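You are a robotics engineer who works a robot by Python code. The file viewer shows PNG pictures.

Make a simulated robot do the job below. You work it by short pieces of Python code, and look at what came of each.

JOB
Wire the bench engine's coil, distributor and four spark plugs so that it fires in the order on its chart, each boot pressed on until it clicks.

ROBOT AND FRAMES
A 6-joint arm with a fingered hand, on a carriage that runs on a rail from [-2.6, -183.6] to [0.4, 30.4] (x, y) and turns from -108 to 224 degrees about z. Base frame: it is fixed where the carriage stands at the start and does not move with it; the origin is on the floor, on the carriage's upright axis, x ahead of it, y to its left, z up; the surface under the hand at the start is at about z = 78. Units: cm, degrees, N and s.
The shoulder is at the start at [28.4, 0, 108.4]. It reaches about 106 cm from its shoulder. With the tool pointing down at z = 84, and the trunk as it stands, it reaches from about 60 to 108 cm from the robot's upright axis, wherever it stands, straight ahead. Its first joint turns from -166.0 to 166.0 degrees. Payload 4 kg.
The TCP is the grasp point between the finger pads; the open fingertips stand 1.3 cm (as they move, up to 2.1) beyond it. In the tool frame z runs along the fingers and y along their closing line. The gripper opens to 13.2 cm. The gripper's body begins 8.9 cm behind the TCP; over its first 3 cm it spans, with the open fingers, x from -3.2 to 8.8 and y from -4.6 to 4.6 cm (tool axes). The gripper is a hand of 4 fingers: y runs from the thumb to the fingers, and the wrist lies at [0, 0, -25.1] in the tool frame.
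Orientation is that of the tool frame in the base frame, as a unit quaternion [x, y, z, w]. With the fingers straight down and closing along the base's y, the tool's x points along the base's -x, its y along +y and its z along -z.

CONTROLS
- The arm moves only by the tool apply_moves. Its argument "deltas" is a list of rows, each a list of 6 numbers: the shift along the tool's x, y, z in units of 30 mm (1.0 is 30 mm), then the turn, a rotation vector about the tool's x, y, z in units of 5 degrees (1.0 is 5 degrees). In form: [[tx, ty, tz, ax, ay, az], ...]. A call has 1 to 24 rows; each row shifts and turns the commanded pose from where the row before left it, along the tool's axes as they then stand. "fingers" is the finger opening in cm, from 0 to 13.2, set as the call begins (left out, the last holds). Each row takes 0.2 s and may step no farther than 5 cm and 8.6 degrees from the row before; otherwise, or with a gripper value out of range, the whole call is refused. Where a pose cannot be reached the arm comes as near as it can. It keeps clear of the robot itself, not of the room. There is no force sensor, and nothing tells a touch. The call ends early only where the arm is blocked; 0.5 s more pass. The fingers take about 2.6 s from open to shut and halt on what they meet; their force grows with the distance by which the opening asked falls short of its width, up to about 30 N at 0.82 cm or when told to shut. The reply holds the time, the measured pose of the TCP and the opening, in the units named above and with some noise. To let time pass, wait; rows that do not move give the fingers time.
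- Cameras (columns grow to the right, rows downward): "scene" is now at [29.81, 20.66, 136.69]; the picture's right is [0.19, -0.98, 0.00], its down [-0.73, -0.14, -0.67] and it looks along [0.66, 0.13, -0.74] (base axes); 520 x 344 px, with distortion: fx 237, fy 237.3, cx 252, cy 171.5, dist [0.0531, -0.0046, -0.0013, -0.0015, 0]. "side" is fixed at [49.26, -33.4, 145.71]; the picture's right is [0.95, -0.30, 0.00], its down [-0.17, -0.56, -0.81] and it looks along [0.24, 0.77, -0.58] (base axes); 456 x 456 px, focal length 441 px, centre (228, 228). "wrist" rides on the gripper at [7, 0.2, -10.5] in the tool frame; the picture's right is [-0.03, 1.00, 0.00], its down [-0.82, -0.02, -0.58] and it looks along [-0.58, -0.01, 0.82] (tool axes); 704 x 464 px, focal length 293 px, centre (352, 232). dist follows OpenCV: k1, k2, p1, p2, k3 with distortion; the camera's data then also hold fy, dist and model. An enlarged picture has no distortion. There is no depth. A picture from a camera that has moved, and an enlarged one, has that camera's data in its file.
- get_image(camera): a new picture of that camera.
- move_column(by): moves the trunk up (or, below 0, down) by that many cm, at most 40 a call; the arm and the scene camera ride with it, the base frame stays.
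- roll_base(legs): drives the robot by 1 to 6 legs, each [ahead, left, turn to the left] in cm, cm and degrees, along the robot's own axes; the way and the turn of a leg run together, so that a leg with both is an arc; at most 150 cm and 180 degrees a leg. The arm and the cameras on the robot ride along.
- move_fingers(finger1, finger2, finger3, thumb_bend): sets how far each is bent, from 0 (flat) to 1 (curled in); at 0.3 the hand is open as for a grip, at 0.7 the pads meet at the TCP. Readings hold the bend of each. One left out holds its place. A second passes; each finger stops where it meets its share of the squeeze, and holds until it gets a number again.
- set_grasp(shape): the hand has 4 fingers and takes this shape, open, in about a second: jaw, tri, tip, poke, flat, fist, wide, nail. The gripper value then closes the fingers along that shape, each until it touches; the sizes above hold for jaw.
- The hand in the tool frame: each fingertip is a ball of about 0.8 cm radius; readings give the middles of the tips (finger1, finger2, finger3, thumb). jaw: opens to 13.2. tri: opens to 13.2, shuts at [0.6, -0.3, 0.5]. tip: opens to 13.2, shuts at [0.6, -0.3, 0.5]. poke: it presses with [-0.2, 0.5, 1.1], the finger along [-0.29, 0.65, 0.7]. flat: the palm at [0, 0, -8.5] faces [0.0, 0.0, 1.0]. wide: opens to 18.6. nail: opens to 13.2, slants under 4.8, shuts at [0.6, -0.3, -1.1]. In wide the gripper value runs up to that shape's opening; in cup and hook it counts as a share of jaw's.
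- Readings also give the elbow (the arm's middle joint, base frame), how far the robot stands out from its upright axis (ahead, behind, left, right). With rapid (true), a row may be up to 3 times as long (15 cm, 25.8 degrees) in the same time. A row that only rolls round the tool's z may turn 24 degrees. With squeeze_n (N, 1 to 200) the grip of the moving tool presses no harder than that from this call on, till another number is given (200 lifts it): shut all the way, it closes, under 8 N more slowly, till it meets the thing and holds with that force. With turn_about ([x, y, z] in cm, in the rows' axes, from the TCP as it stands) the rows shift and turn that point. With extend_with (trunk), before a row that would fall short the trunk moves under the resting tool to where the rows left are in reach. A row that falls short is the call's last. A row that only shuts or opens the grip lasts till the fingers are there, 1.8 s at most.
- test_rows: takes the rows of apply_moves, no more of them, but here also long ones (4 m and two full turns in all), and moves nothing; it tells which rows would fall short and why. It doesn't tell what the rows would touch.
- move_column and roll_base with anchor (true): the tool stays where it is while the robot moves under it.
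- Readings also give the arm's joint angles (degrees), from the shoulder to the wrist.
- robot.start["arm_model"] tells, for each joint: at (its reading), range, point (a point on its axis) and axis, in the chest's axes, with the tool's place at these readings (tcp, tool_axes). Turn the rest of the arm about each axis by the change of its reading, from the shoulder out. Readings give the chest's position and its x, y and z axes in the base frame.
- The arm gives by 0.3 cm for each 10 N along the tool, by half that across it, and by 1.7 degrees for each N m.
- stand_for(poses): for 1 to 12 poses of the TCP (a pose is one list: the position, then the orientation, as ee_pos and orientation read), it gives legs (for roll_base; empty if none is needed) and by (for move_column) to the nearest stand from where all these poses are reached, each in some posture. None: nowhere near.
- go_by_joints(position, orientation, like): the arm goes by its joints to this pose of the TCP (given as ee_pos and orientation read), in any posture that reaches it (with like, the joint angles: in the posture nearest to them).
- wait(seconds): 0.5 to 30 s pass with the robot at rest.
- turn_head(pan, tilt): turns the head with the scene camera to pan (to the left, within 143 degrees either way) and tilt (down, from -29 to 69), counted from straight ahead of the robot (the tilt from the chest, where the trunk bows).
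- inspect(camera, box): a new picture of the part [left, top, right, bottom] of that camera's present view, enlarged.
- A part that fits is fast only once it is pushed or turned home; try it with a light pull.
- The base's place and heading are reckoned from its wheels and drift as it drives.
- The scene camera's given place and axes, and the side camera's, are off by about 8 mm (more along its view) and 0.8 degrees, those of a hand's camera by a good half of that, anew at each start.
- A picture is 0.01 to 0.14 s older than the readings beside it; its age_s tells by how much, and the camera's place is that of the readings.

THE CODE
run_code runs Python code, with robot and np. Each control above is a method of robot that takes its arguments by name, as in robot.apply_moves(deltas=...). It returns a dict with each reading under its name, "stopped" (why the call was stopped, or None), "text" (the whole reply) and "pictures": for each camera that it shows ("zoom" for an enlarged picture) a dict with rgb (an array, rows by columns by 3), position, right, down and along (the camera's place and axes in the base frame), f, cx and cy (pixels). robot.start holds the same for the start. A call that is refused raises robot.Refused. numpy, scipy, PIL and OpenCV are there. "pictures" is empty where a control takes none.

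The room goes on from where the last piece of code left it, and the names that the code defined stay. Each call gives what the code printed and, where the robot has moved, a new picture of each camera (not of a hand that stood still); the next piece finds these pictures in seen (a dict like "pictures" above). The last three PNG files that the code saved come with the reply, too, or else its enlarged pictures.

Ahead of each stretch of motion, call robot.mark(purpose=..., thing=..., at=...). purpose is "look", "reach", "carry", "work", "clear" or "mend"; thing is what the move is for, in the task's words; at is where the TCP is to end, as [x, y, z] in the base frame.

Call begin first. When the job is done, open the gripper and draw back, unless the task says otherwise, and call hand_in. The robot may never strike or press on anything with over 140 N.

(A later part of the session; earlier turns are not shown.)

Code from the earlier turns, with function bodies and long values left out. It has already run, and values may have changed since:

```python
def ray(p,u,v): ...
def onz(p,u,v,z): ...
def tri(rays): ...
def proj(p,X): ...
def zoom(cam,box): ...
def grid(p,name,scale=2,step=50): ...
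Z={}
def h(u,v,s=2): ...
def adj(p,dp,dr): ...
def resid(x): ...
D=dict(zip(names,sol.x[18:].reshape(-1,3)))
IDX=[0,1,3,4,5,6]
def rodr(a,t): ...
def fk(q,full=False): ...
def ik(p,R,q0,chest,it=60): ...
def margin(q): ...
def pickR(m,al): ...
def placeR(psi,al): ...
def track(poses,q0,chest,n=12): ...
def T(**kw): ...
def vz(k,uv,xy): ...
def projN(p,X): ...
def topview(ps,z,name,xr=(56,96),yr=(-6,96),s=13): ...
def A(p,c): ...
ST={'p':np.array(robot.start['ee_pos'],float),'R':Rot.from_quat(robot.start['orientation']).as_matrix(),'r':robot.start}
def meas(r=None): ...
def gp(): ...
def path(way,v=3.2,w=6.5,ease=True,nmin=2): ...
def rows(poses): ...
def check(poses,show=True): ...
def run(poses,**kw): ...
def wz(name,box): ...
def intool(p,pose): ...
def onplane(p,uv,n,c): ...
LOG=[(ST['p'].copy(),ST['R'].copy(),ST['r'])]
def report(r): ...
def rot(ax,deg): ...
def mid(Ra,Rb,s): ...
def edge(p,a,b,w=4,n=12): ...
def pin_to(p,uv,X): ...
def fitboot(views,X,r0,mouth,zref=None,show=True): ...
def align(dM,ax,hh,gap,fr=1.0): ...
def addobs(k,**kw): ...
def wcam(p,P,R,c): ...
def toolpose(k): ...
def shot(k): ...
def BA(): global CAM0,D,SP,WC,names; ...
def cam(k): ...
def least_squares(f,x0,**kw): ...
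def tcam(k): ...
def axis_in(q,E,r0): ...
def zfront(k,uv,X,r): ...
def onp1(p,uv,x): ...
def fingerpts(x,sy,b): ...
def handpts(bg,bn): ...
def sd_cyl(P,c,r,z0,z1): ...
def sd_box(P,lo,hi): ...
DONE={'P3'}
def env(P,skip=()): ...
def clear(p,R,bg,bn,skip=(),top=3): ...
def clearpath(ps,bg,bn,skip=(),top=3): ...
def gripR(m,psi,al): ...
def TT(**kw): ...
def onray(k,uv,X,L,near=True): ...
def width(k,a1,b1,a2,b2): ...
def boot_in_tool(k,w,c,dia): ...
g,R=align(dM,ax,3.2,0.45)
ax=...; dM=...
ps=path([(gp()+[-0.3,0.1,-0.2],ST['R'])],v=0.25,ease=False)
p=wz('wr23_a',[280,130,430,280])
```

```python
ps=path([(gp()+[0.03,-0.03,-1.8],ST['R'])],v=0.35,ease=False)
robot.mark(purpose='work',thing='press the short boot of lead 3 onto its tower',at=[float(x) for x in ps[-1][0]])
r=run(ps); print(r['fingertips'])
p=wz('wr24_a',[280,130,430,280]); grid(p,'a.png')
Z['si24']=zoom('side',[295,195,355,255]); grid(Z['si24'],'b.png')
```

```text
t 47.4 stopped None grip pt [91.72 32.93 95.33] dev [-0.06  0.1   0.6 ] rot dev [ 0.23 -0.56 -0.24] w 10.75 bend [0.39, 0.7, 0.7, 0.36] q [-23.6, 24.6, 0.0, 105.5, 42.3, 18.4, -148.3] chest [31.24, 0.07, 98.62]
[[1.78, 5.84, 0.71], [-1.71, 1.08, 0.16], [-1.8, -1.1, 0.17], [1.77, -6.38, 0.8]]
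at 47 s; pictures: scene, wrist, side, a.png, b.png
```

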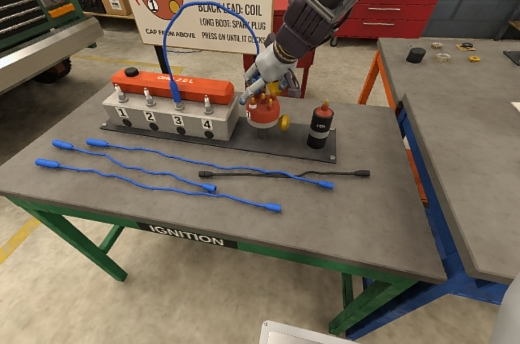

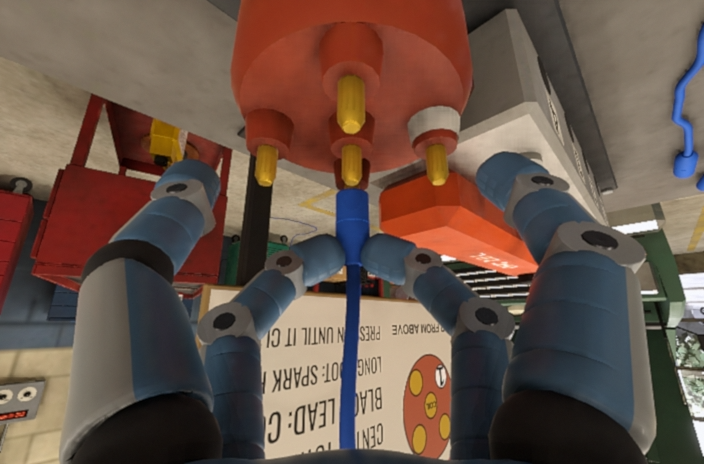

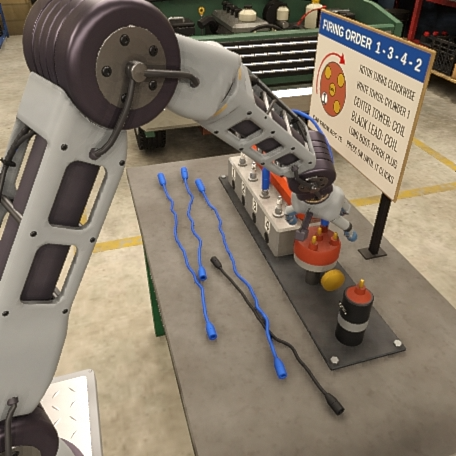

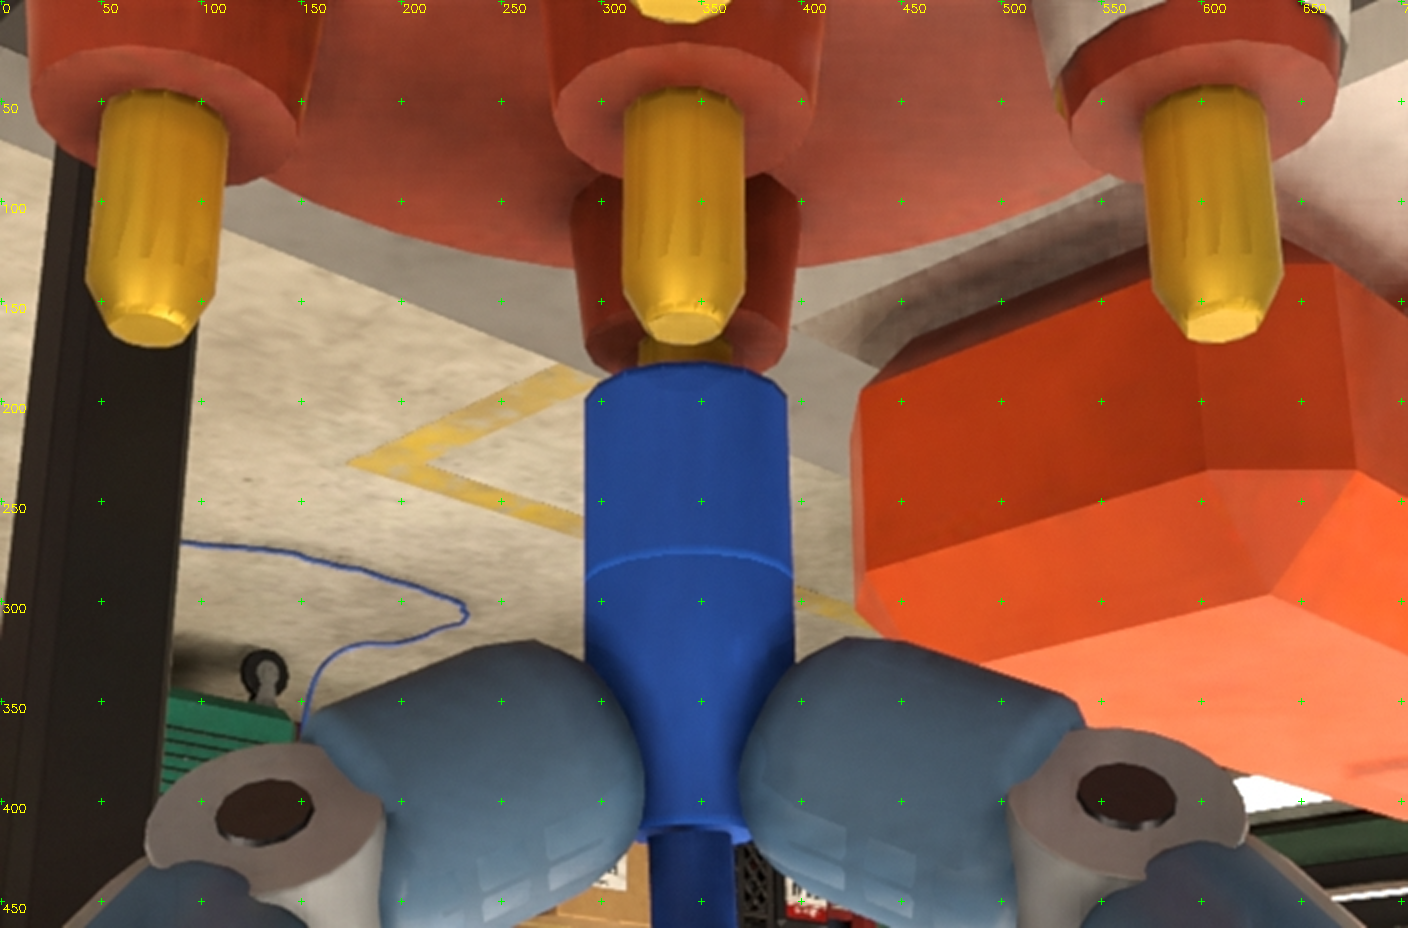

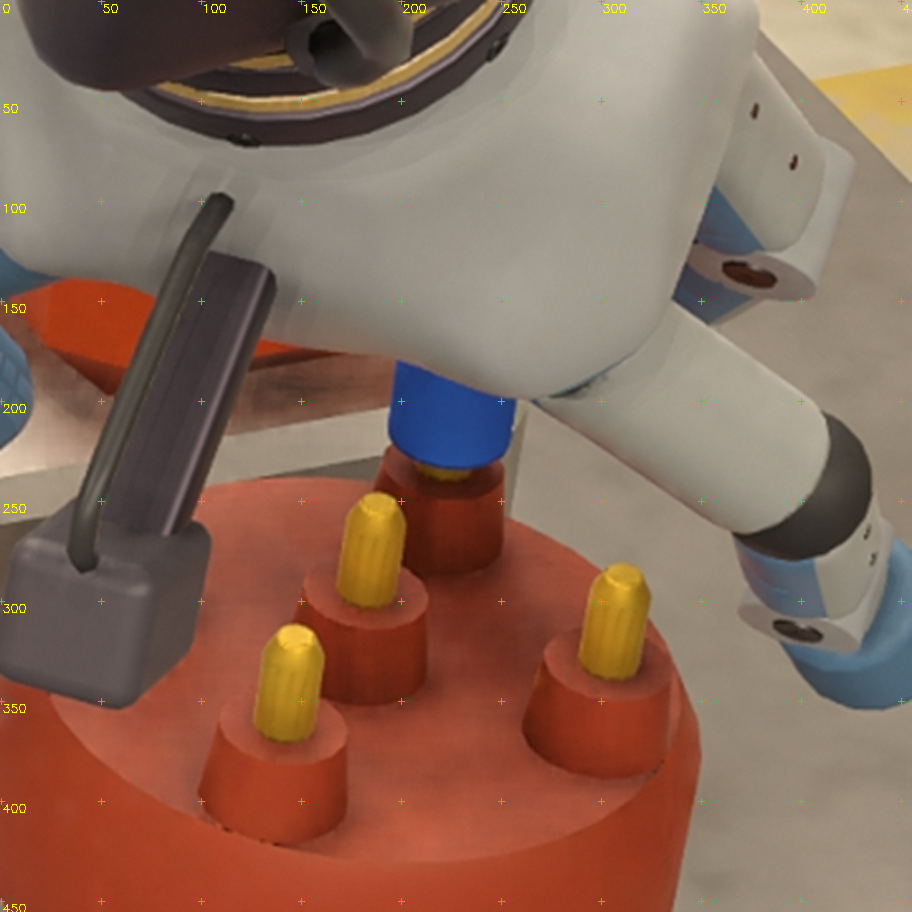

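```python
ps=path([(gp()+[0.03,0.03,-1.2],ST['R'])],v=0.3,ease=False)
r=run(ps); print(r['fingertips'])
p=wz('wr25_a',[280,130,430,280]); grid(p,'a.png')
Z['si25']=zoom('side',[295,195,355,255]); grid(Z['si25'],'b.png')
Z['sc25']=zoom('scene',[228,72,288,112]); grid(Z['sc25'],'c.png')
```

```text
t 48.6 stopped None grip pt [91.87 32.83 94.48] dev [ 0.07 -0.03  0.93] rot dev [ 0.43 -1.03 -0.21] w 13.41 bend [0.31, 0.7, 0.7, 0.3] q [-23.5, 25.1, 0.0, 106.1, 46.1, 17.3, -152.2] chest [31.08, -0.05, 98.62]
[[1.84, 7.29, 0.59], [-1.71, 1.08, 0.16], [-1.86, -1.08, 0.15], [1.77, -7.69, 0.52]]
at 49 s; pictures: scene, wrist, side, a.png, b.png, c.png
```

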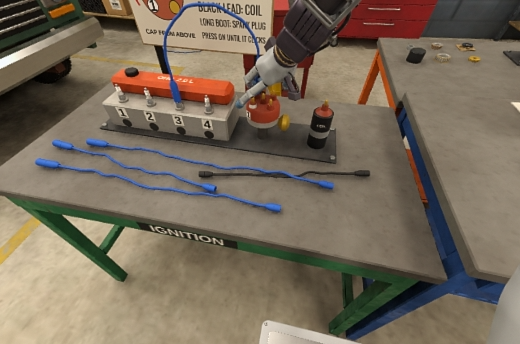

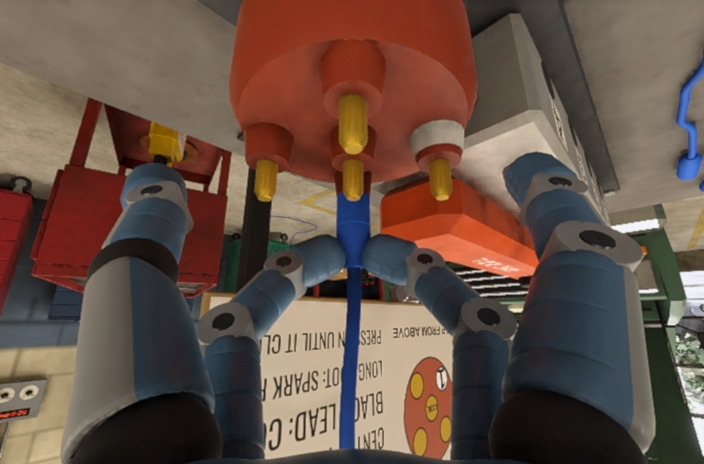

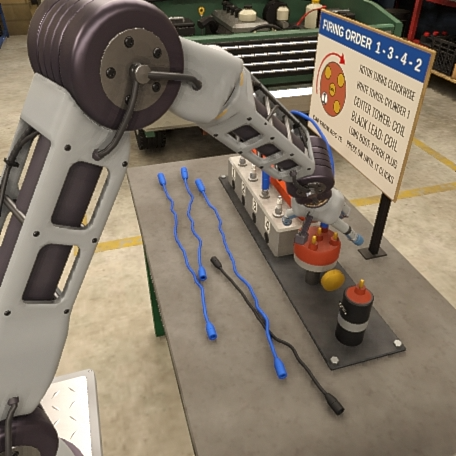

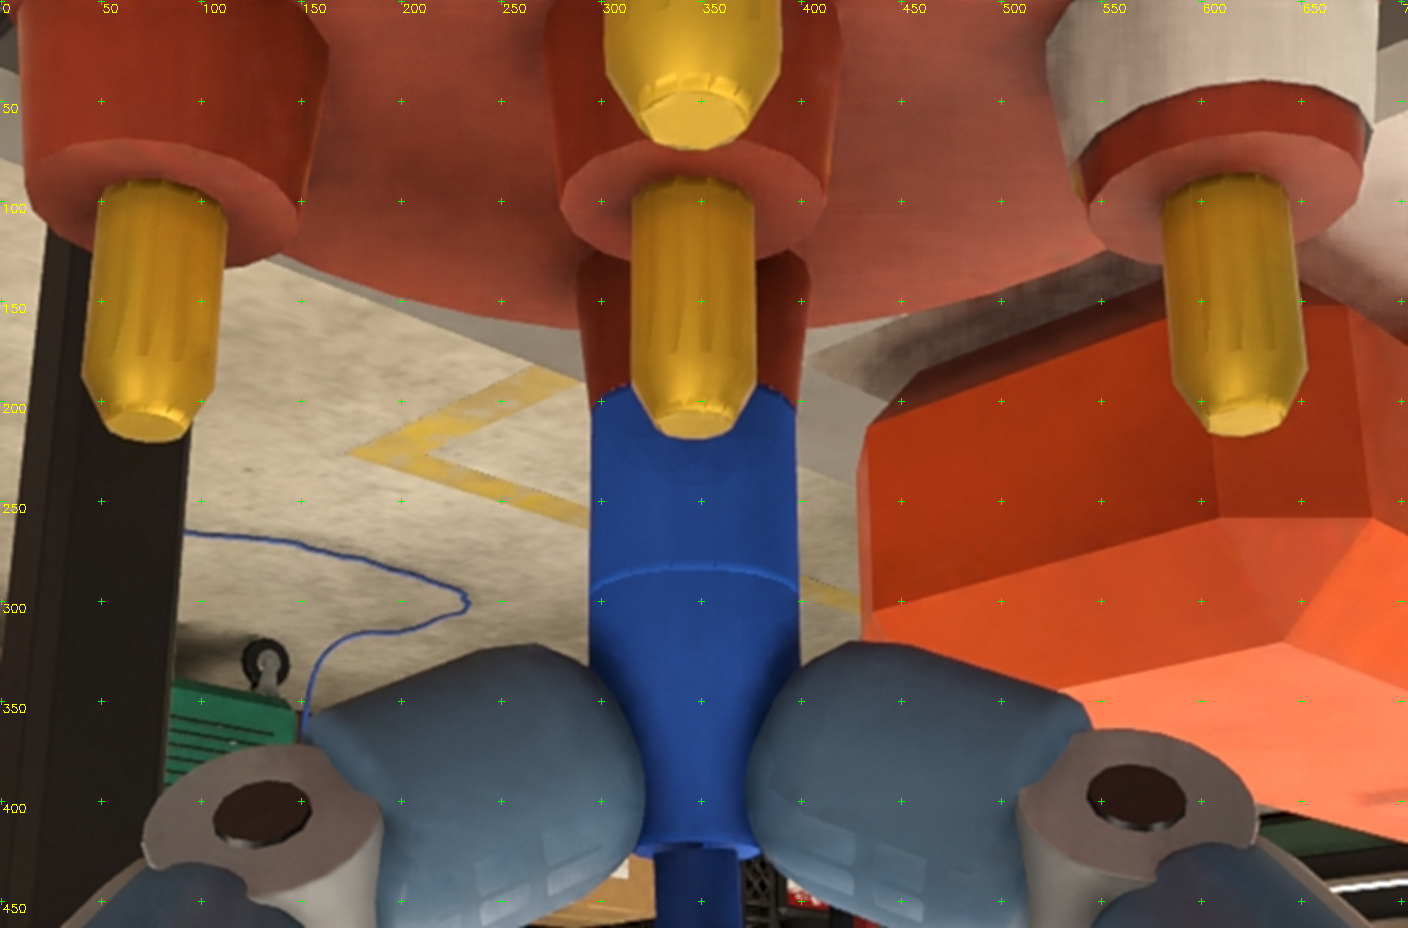

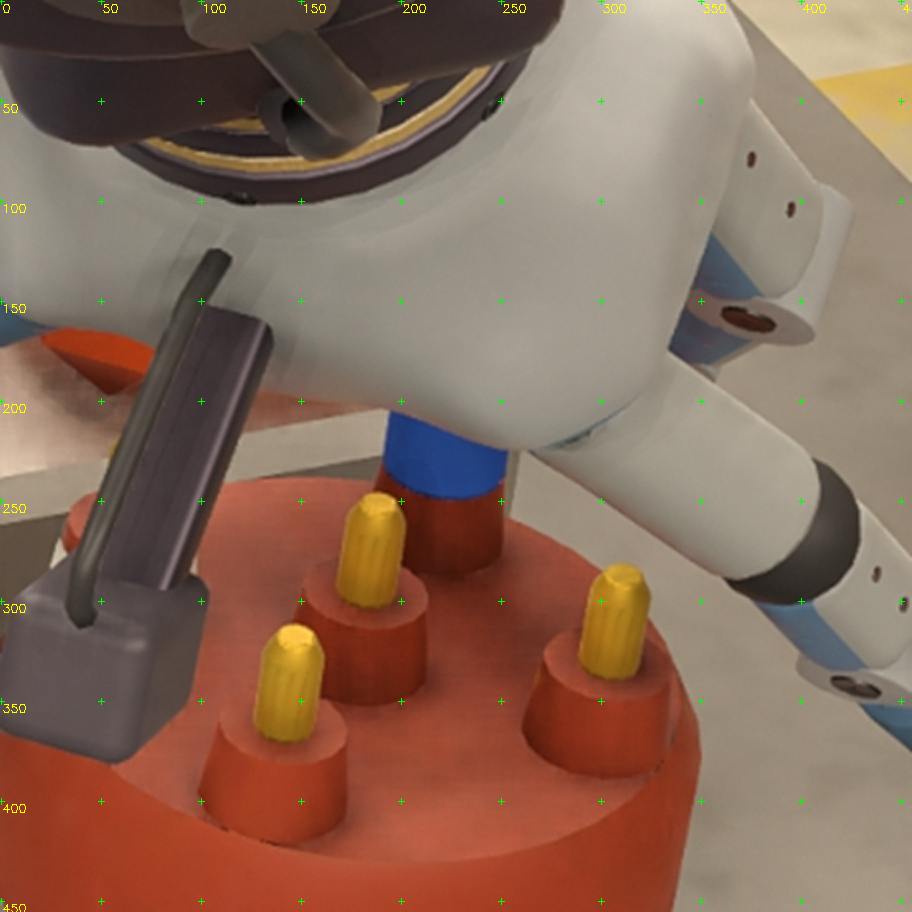

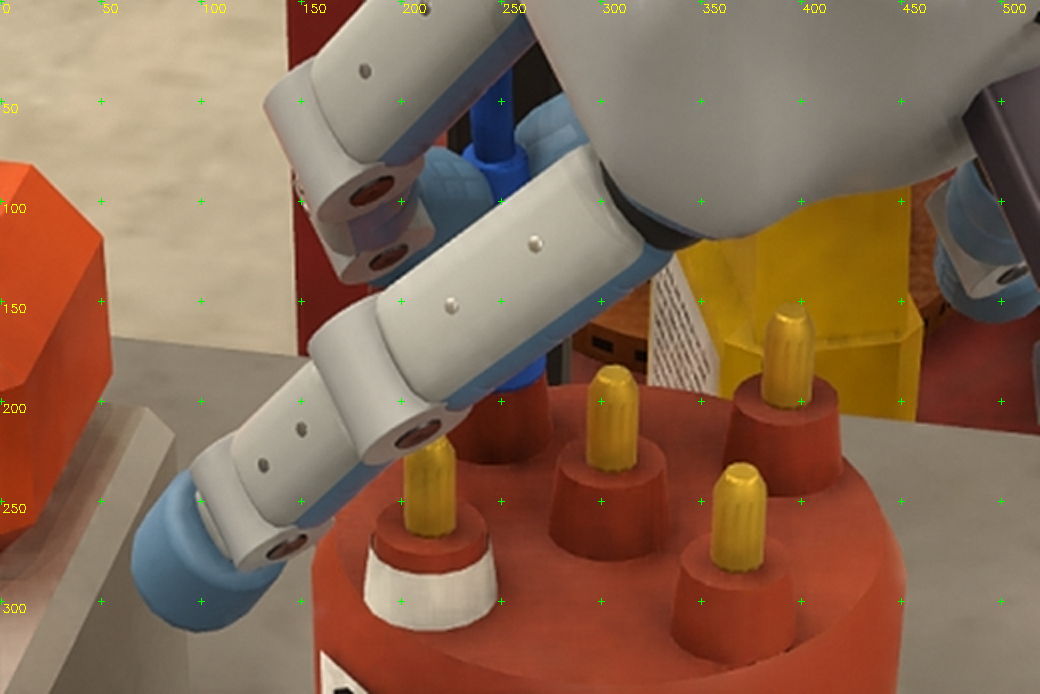

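```python
ps=path([(gp()+[-0.05,0,1.5],ST['R'])],v=0.45,ease=False)
robot.mark(purpose='work',thing='light pull on the short boot of lead 3',at=[float(x) for x in ps[-1][0]])
r=run(ps); print(r['fingertips'])
p=wz('wr26_a',[280,130,430,280]); grid(p,'a.png')
Z['si26']=zoom('side',[295,195,355,255]); grid(Z['si26'],'b.png')
Z['sc26']=zoom('scene',[150,55,215,135]); grid(Z['sc26'],'c.png')
```

```text
t 49.7 stopped None grip pt [91.75 33.06 94.83] dev [-0.02  0.19 -0.18] rot dev [-0.17  0.02 -0.14] w 13.49 bend [0.31, 0.7, 0.69, 0.3] q [-23.6, 24.9, 0.0, 105.2, 41.1, 18.8, -147.1] chest [31.23, 0.04, 98.65]
[[1.83, 7.27, 0.56], [-1.71, 1.08, 0.16], [-1.85, -1.16, 0.23], [1.77, -7.69, 0.52]]
at 50 s; pictures: scene, wrist, side, a.png, b.png, c.png
```

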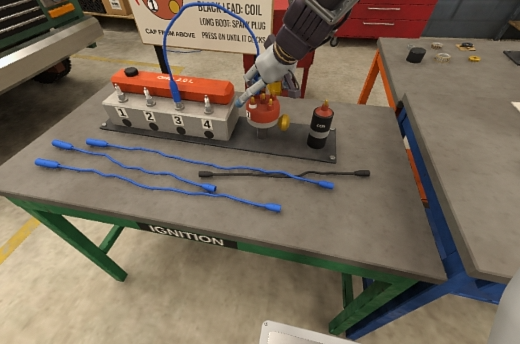

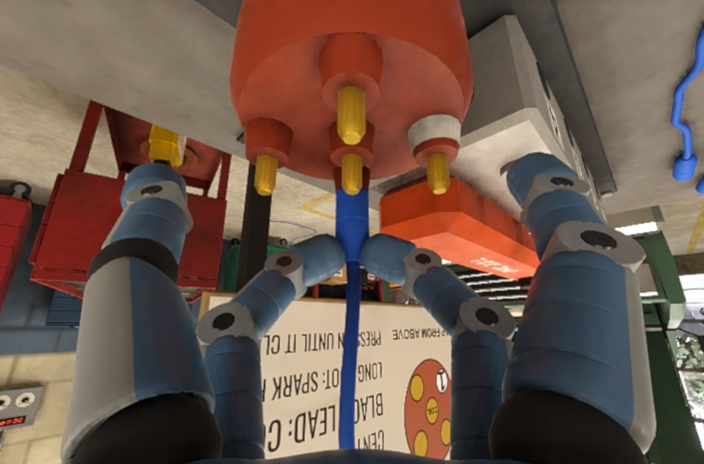

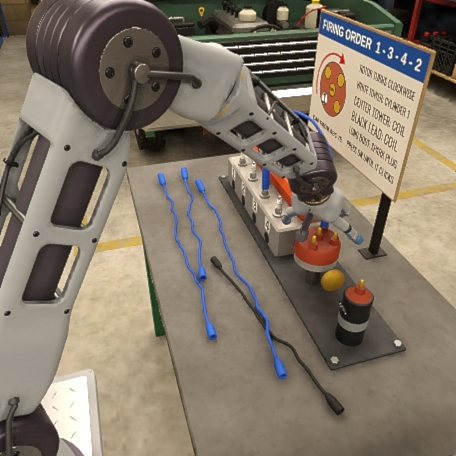

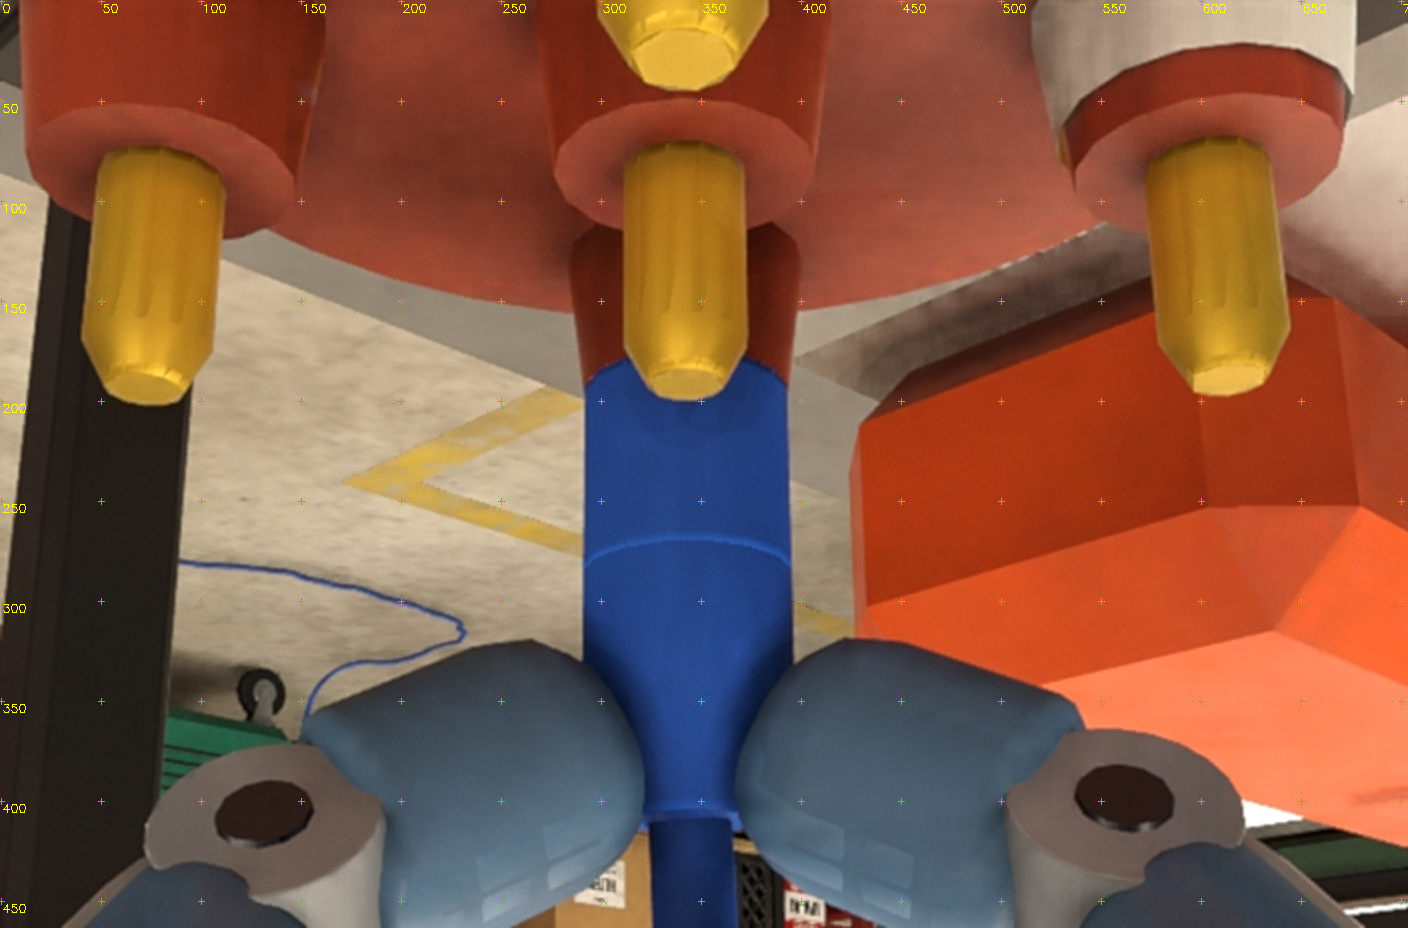

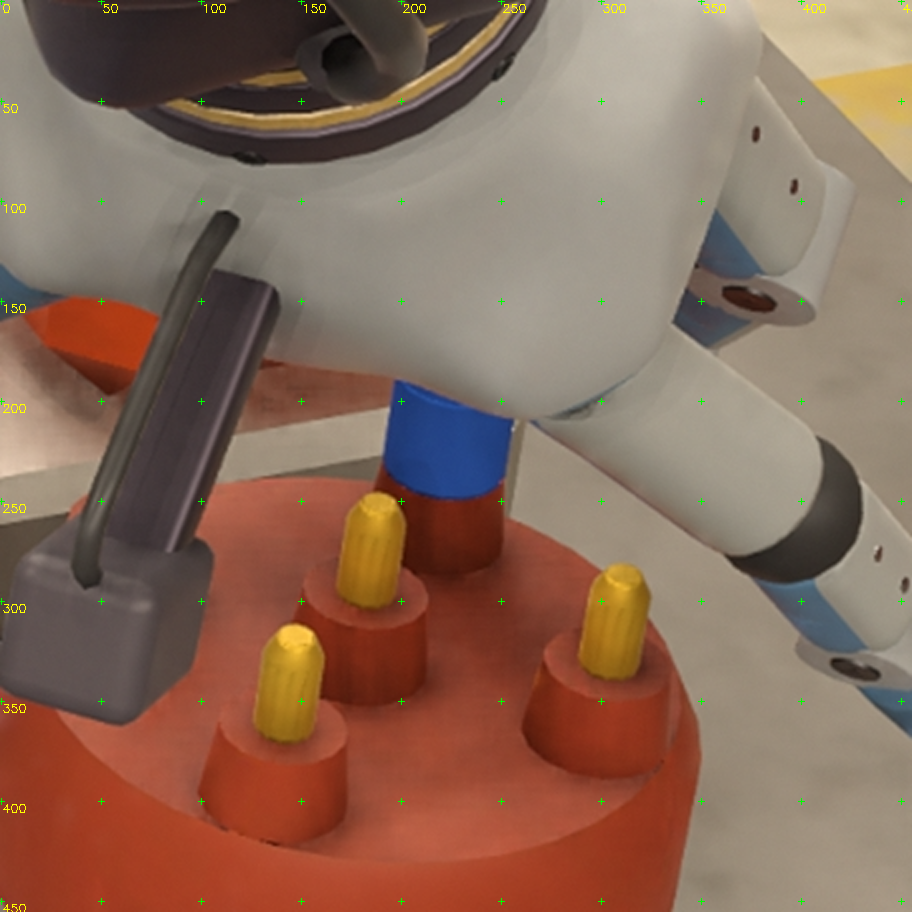

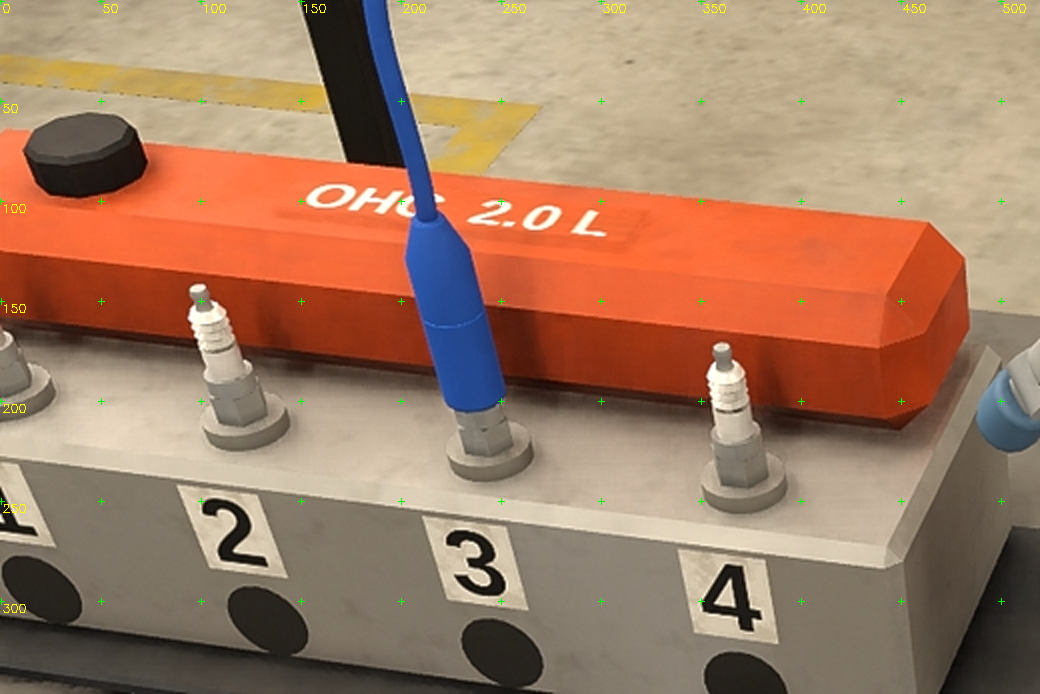

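```python
DONE.add('T3')
Z['sc27']=zoom('scene',[185,160,245,205]); grid(Z['sc27'],'a.png')
for n in ['BS_n','BS_m','K1_n','K1_m']: print(n,D[n],proj(cam('sc27'),D[n])*2+.5)
mB=D['BS_m']-D['BS_n']; mB[2]=0; mB/=np.linalg.norm(mB); print(mB)
Rg=pickR(mB,50); gB=D['BS_m']-3.1*mB; R0=ST['R']
ps=path([(gp()-3.5*R0[:,2]+[0,0,.5],R0),([80,30,101],mid(R0,Rg,.3)),([70,39,94],mid(R0,Rg,.8)),(gB+[0,1.5,4.5],Rg)])
check(ps); print(clearpath(ps,.6,.3,['T3']))
```

```text
BS_n [66.87 42.3  79.06] [318.62 389.77]
BS_m [66.42 38.71 79.03] [516.92 446.19]
K1_n [71.19 40.92 78.94] [479.96 216.19]
K1_m [70.45 44.44 79.  ] [272.24 215.38]
[-0.13 -0.99  0.  ]
n 19 end q [ -58.   58.   63.  -19.  105. -111.] err 0.0 max dq 12.8 margin 10.0 min|J5| 20.0
[((2.53, 0), ('free', 'T1')), ((2.76, 0), ('grip', 'T1')), ((2.77, 0), ('grip', 'T4'))]
at 50 s; pictures: a.png
```

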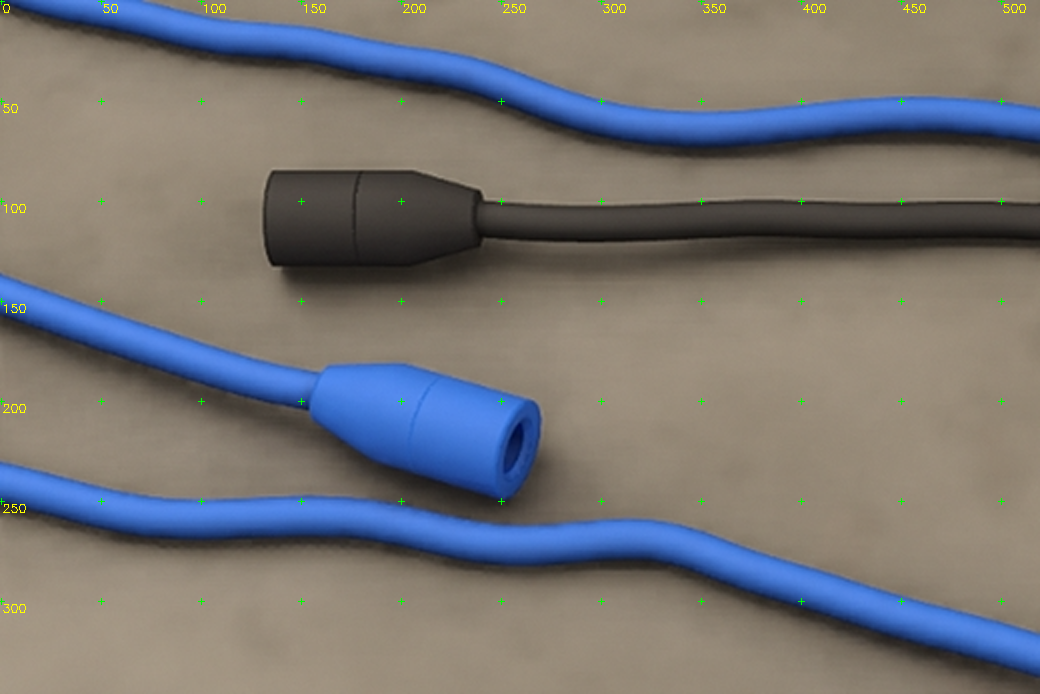

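```python
robot.mark(purpose='clear',thing='short boot of lead 3',at=[88.,30.,99.])
r=robot.move_fingers(finger2=0.6,finger3=0.6); report(r)
ps=path([(gp()-3.5*R0[:,2]+[0,0,.8],R0),([80,30,101],mid(R0,Rg,.3)),([70,39,93],mid(R0,Rg,.8)),(gB+[0,1.0,3.5],Rg)])
robot.mark(purpose='reach',thing='short boot of the lead for spark plug 4',at=[float(x) for x in ps[-1][0]])
r=run(ps,fingers=2.2); print(r['fingertips'])
p=wz('wr28_a',[250,140,460,300]); grid(p,'a.png')
Z['si28']=zoom('side',[295,195,355,255]); grid(Z['si28'],'b.png')
Z['si28p']=zoom('side',[235,150,295,210]); grid(Z['si28p'],'c.png')
```

```text
t 51.0 stopped None grip pt [91.85 32.9  95.03] dev [0.09 0.03 0.01] rot dev [-0.   -0.19  0.01] w 13.57 bend [0.3, 0.6, 0.6, 0.3] q [-23.6, 24.8, 0.0, 105.1, 41.0, 18.8, -147.0] chest [31.22, 0.04, 98.66]
t 55.3 stopped None grip pt [66.66 42.86 82.39] dev [-0.15  0.08 -0.14] rot dev [ 0.06 -0.09 -0.18] w 2.17 bend [0.63, 0.64, 0.64, 0.64] q [-58.3, 58.5, 0.0, 64.7, -19.0, 103.4, -110.7] chest [31.22, 0.03, 98.66]
[[1.77, 1.91, 0.57], [-1.78, 1.87, 0.51], [-1.79, -1.9, 0.51], [1.85, -1.84, 0.54]]
at 55 s; pictures: scene, wrist, side, a.png, b.png, c.png
```

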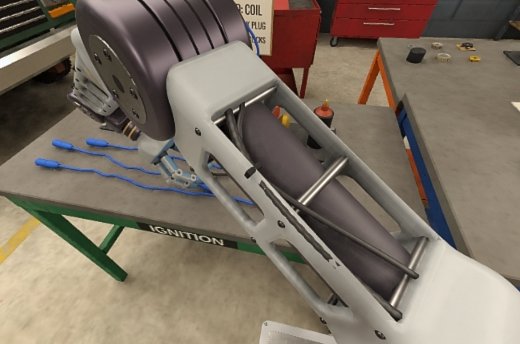

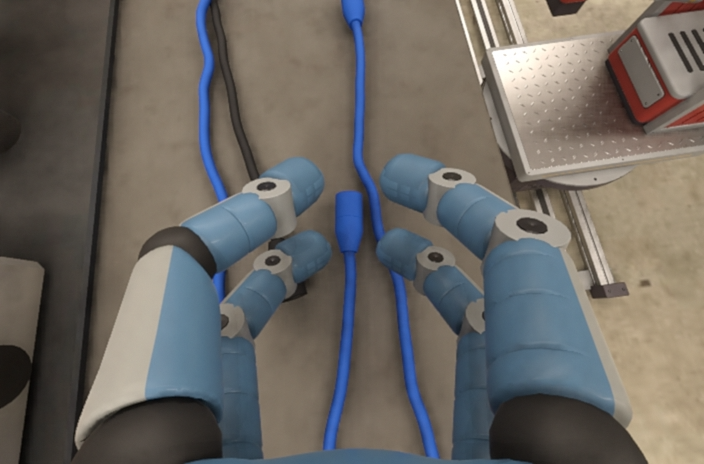

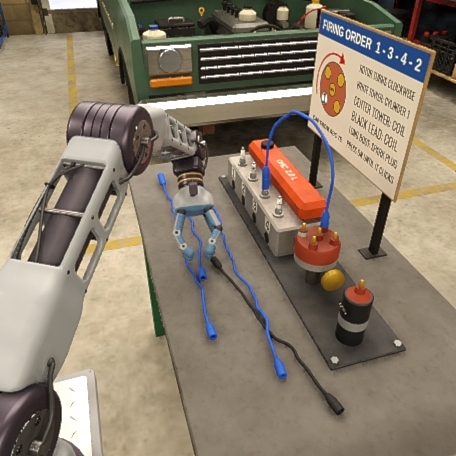

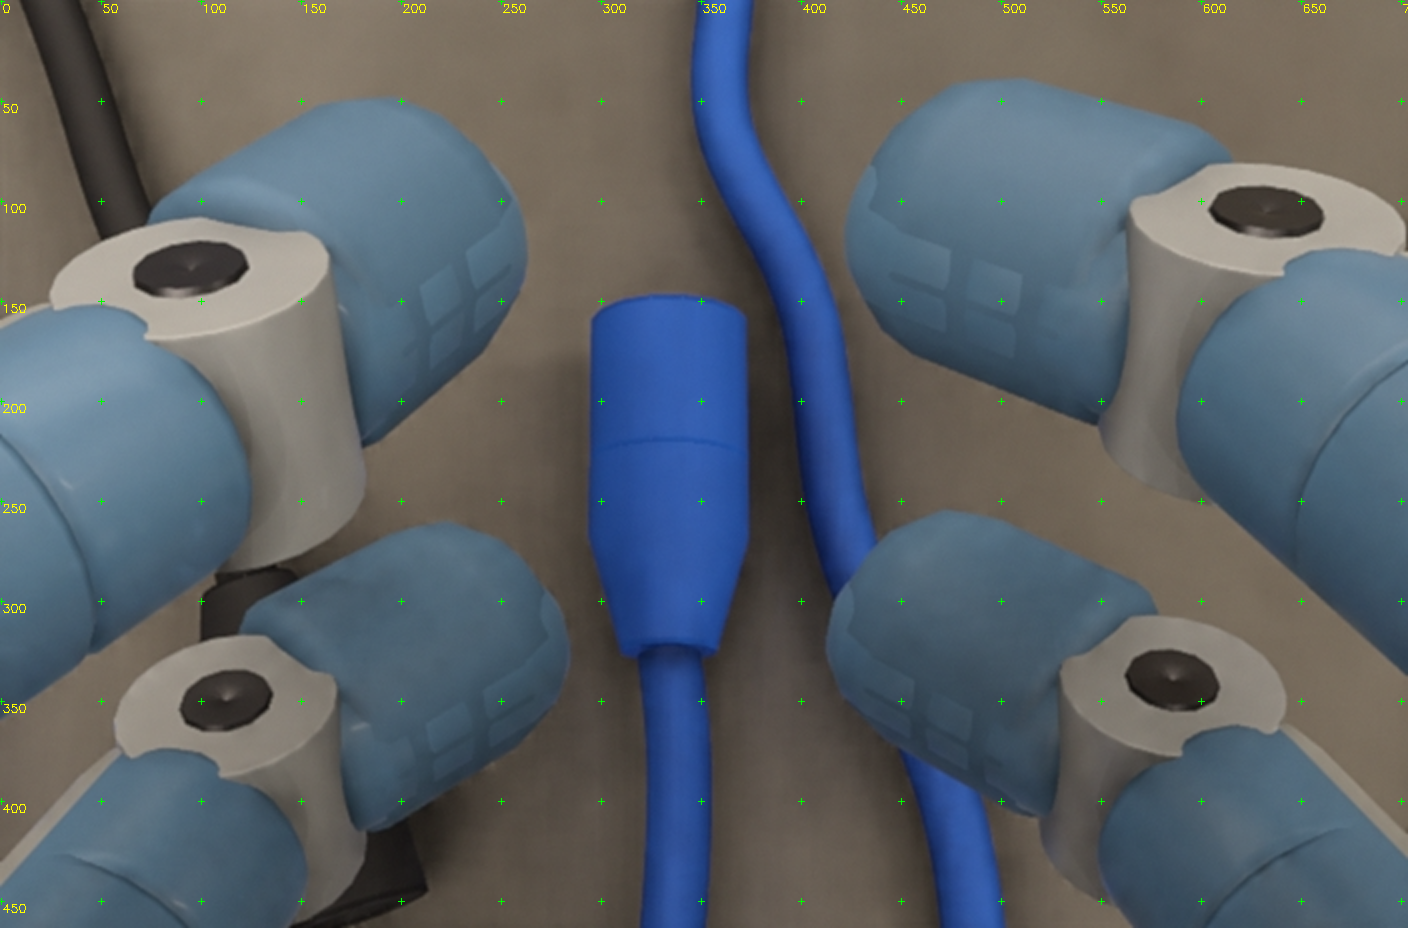

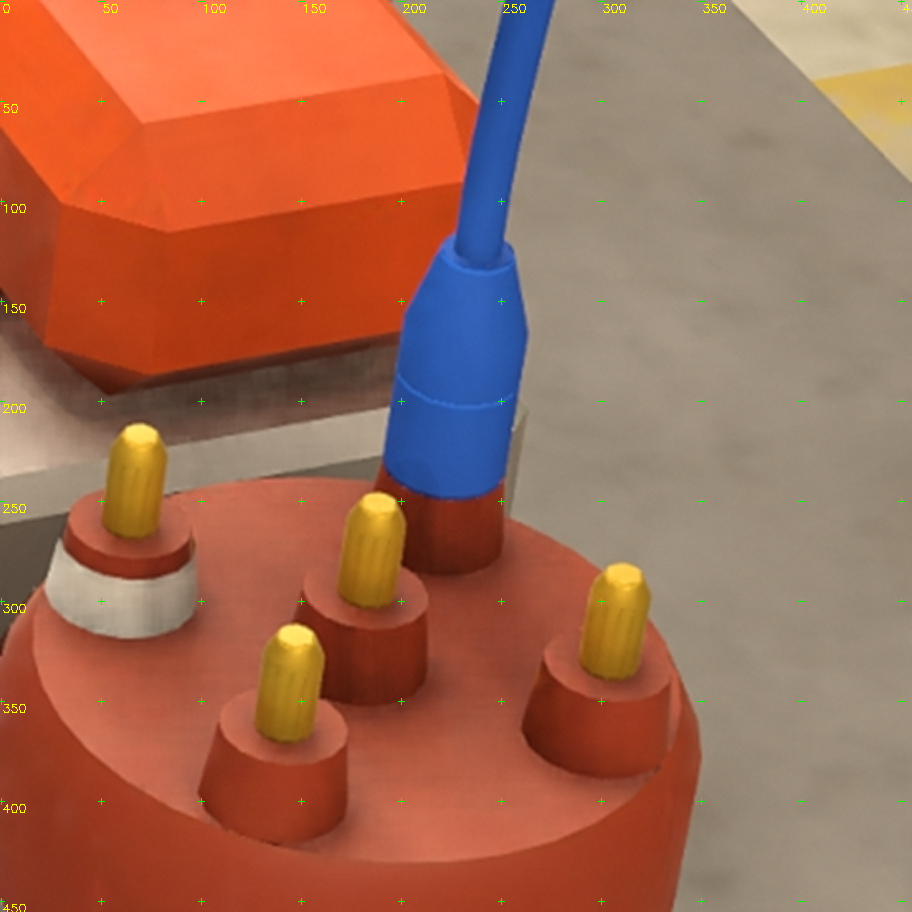

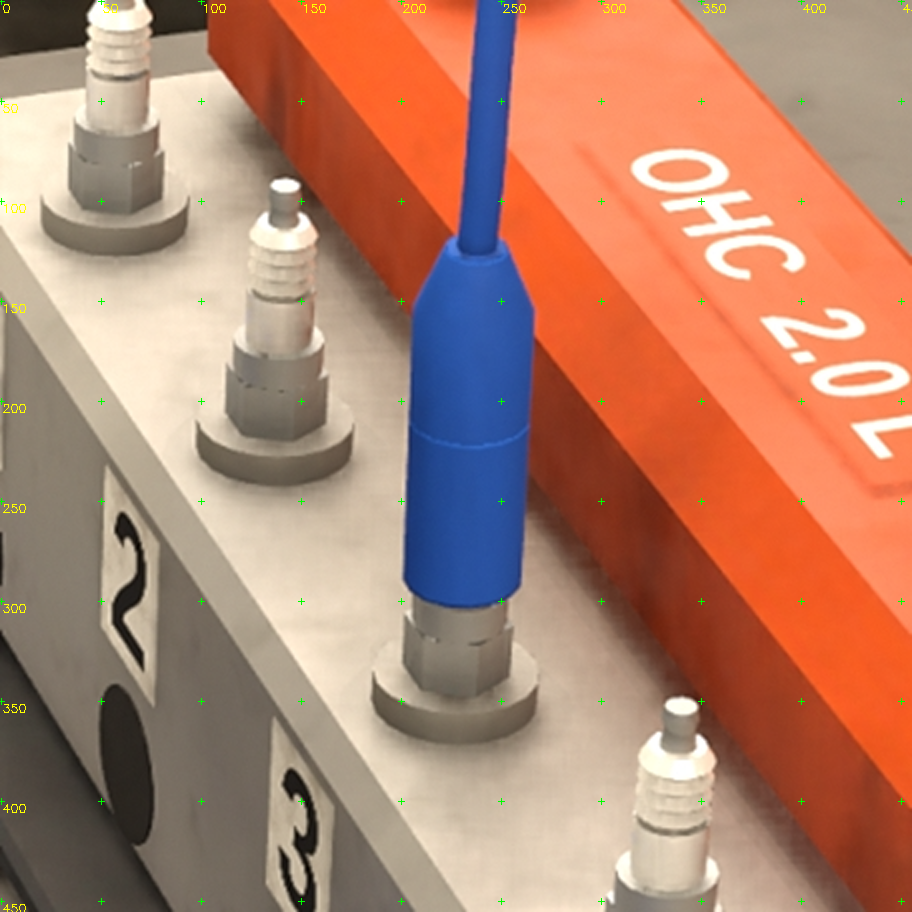

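```python
q=cam('wr28_a'); N=onz(q,*h(670,655),79.03); Mo=onz(q,*h(668,318),79.03); print(N,Mo,np.linalg.norm(N-Mo),'cable',onz(q,*h(858,600),78.4))
mB=(Mo-N)/np.linalg.norm(Mo-N); Rg=pickR(mB,50)
P,R=toolpose('wr28_a'); dev=P-ST['p']; print('dev',dev)
g=Mo-3.0*mB+0.15*mB; g[2]=78.93; g=g+[0.1,0,0]-[dev[0]*.5,dev[1]*.7,0.05]
ps=path([(g+[0,0,1.2],Rg),(g,Rg)],v=1.2)
check(ps)
robot.mark(purpose='reach',thing='short boot of the lead for spark plug 4',at=[float(x) for x in ps[-1][0]])
r=run(ps); print(r['fingertips'])
p=wz('wr29_a',[270,160,440,300]); grid(p,'a.png')
```

```text
[66.86 42.25 79.03] [66.35 38.61 79.03] 3.6747449385069633 cable [64.8  41.84 78.4 ]
dev [-0.17  0.07 -0.23]
n 6 end q [ -57.   60.   68.  -19.   99. -110.] err 0.0 max dq 1.2 margin 12.0 min|J5| 99.0
t 56.9 stopped None grip pt [66.81 41.52 79.35] dev [-0.12  0.13  0.47] rot dev [ 0.06 -0.08  0.04] w 2.21 bend [0.63, 0.63, 0.65, 0.64] q [-57.5, 59.5, 0.0, 67.5, -18.9, 99.7, -109.7] chest [31.15, -0.01, 98.58]
[[1.77, 1.91, 0.57], [-1.78, 1.87, 0.51], [-1.82, -1.68, 0.47], [1.85, -1.84, 0.54]]
at 57 s; pictures: scene, wrist, side, a.png
```

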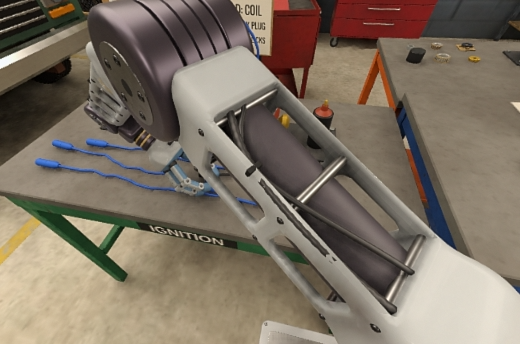

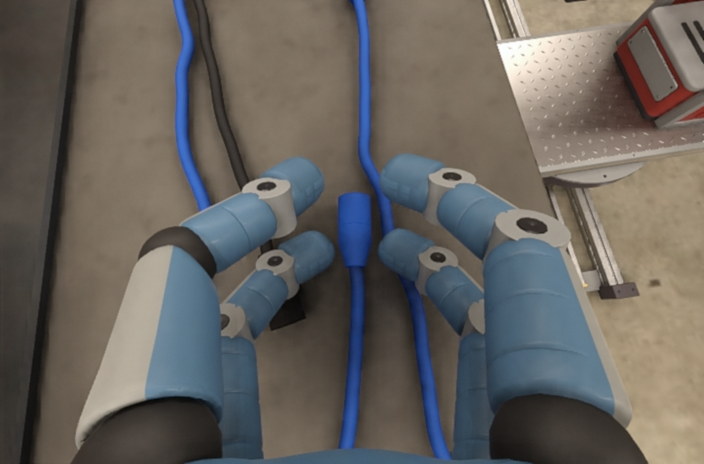

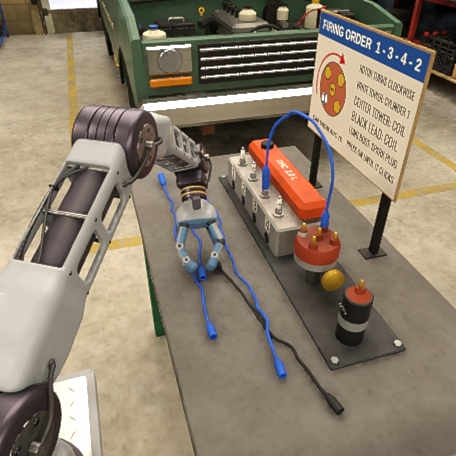

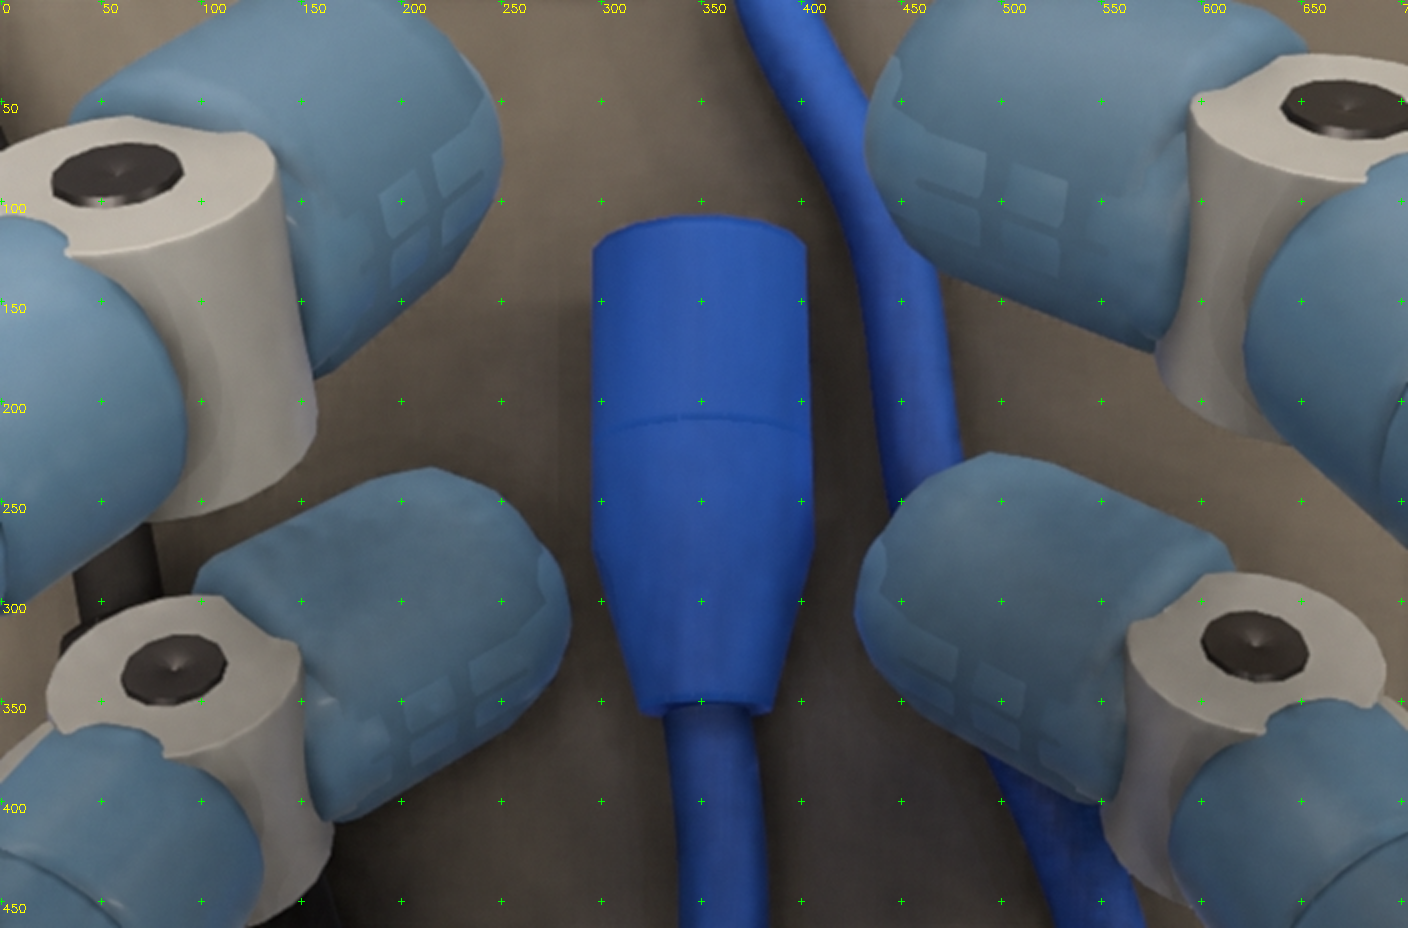

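```python
Z['si29']=zoom('side',[170,235,240,305]); grid(Z['si29'],'a.png')
Z['sc29']=zoom('scene',[160,160,230,210]); grid(Z['sc29'],'b.png')
p=wz('wr29_b',[230,200,470,360]); grid(p,'c.png')
```

```text
at 57 s; pictures: a.png, b.png, c.png
```

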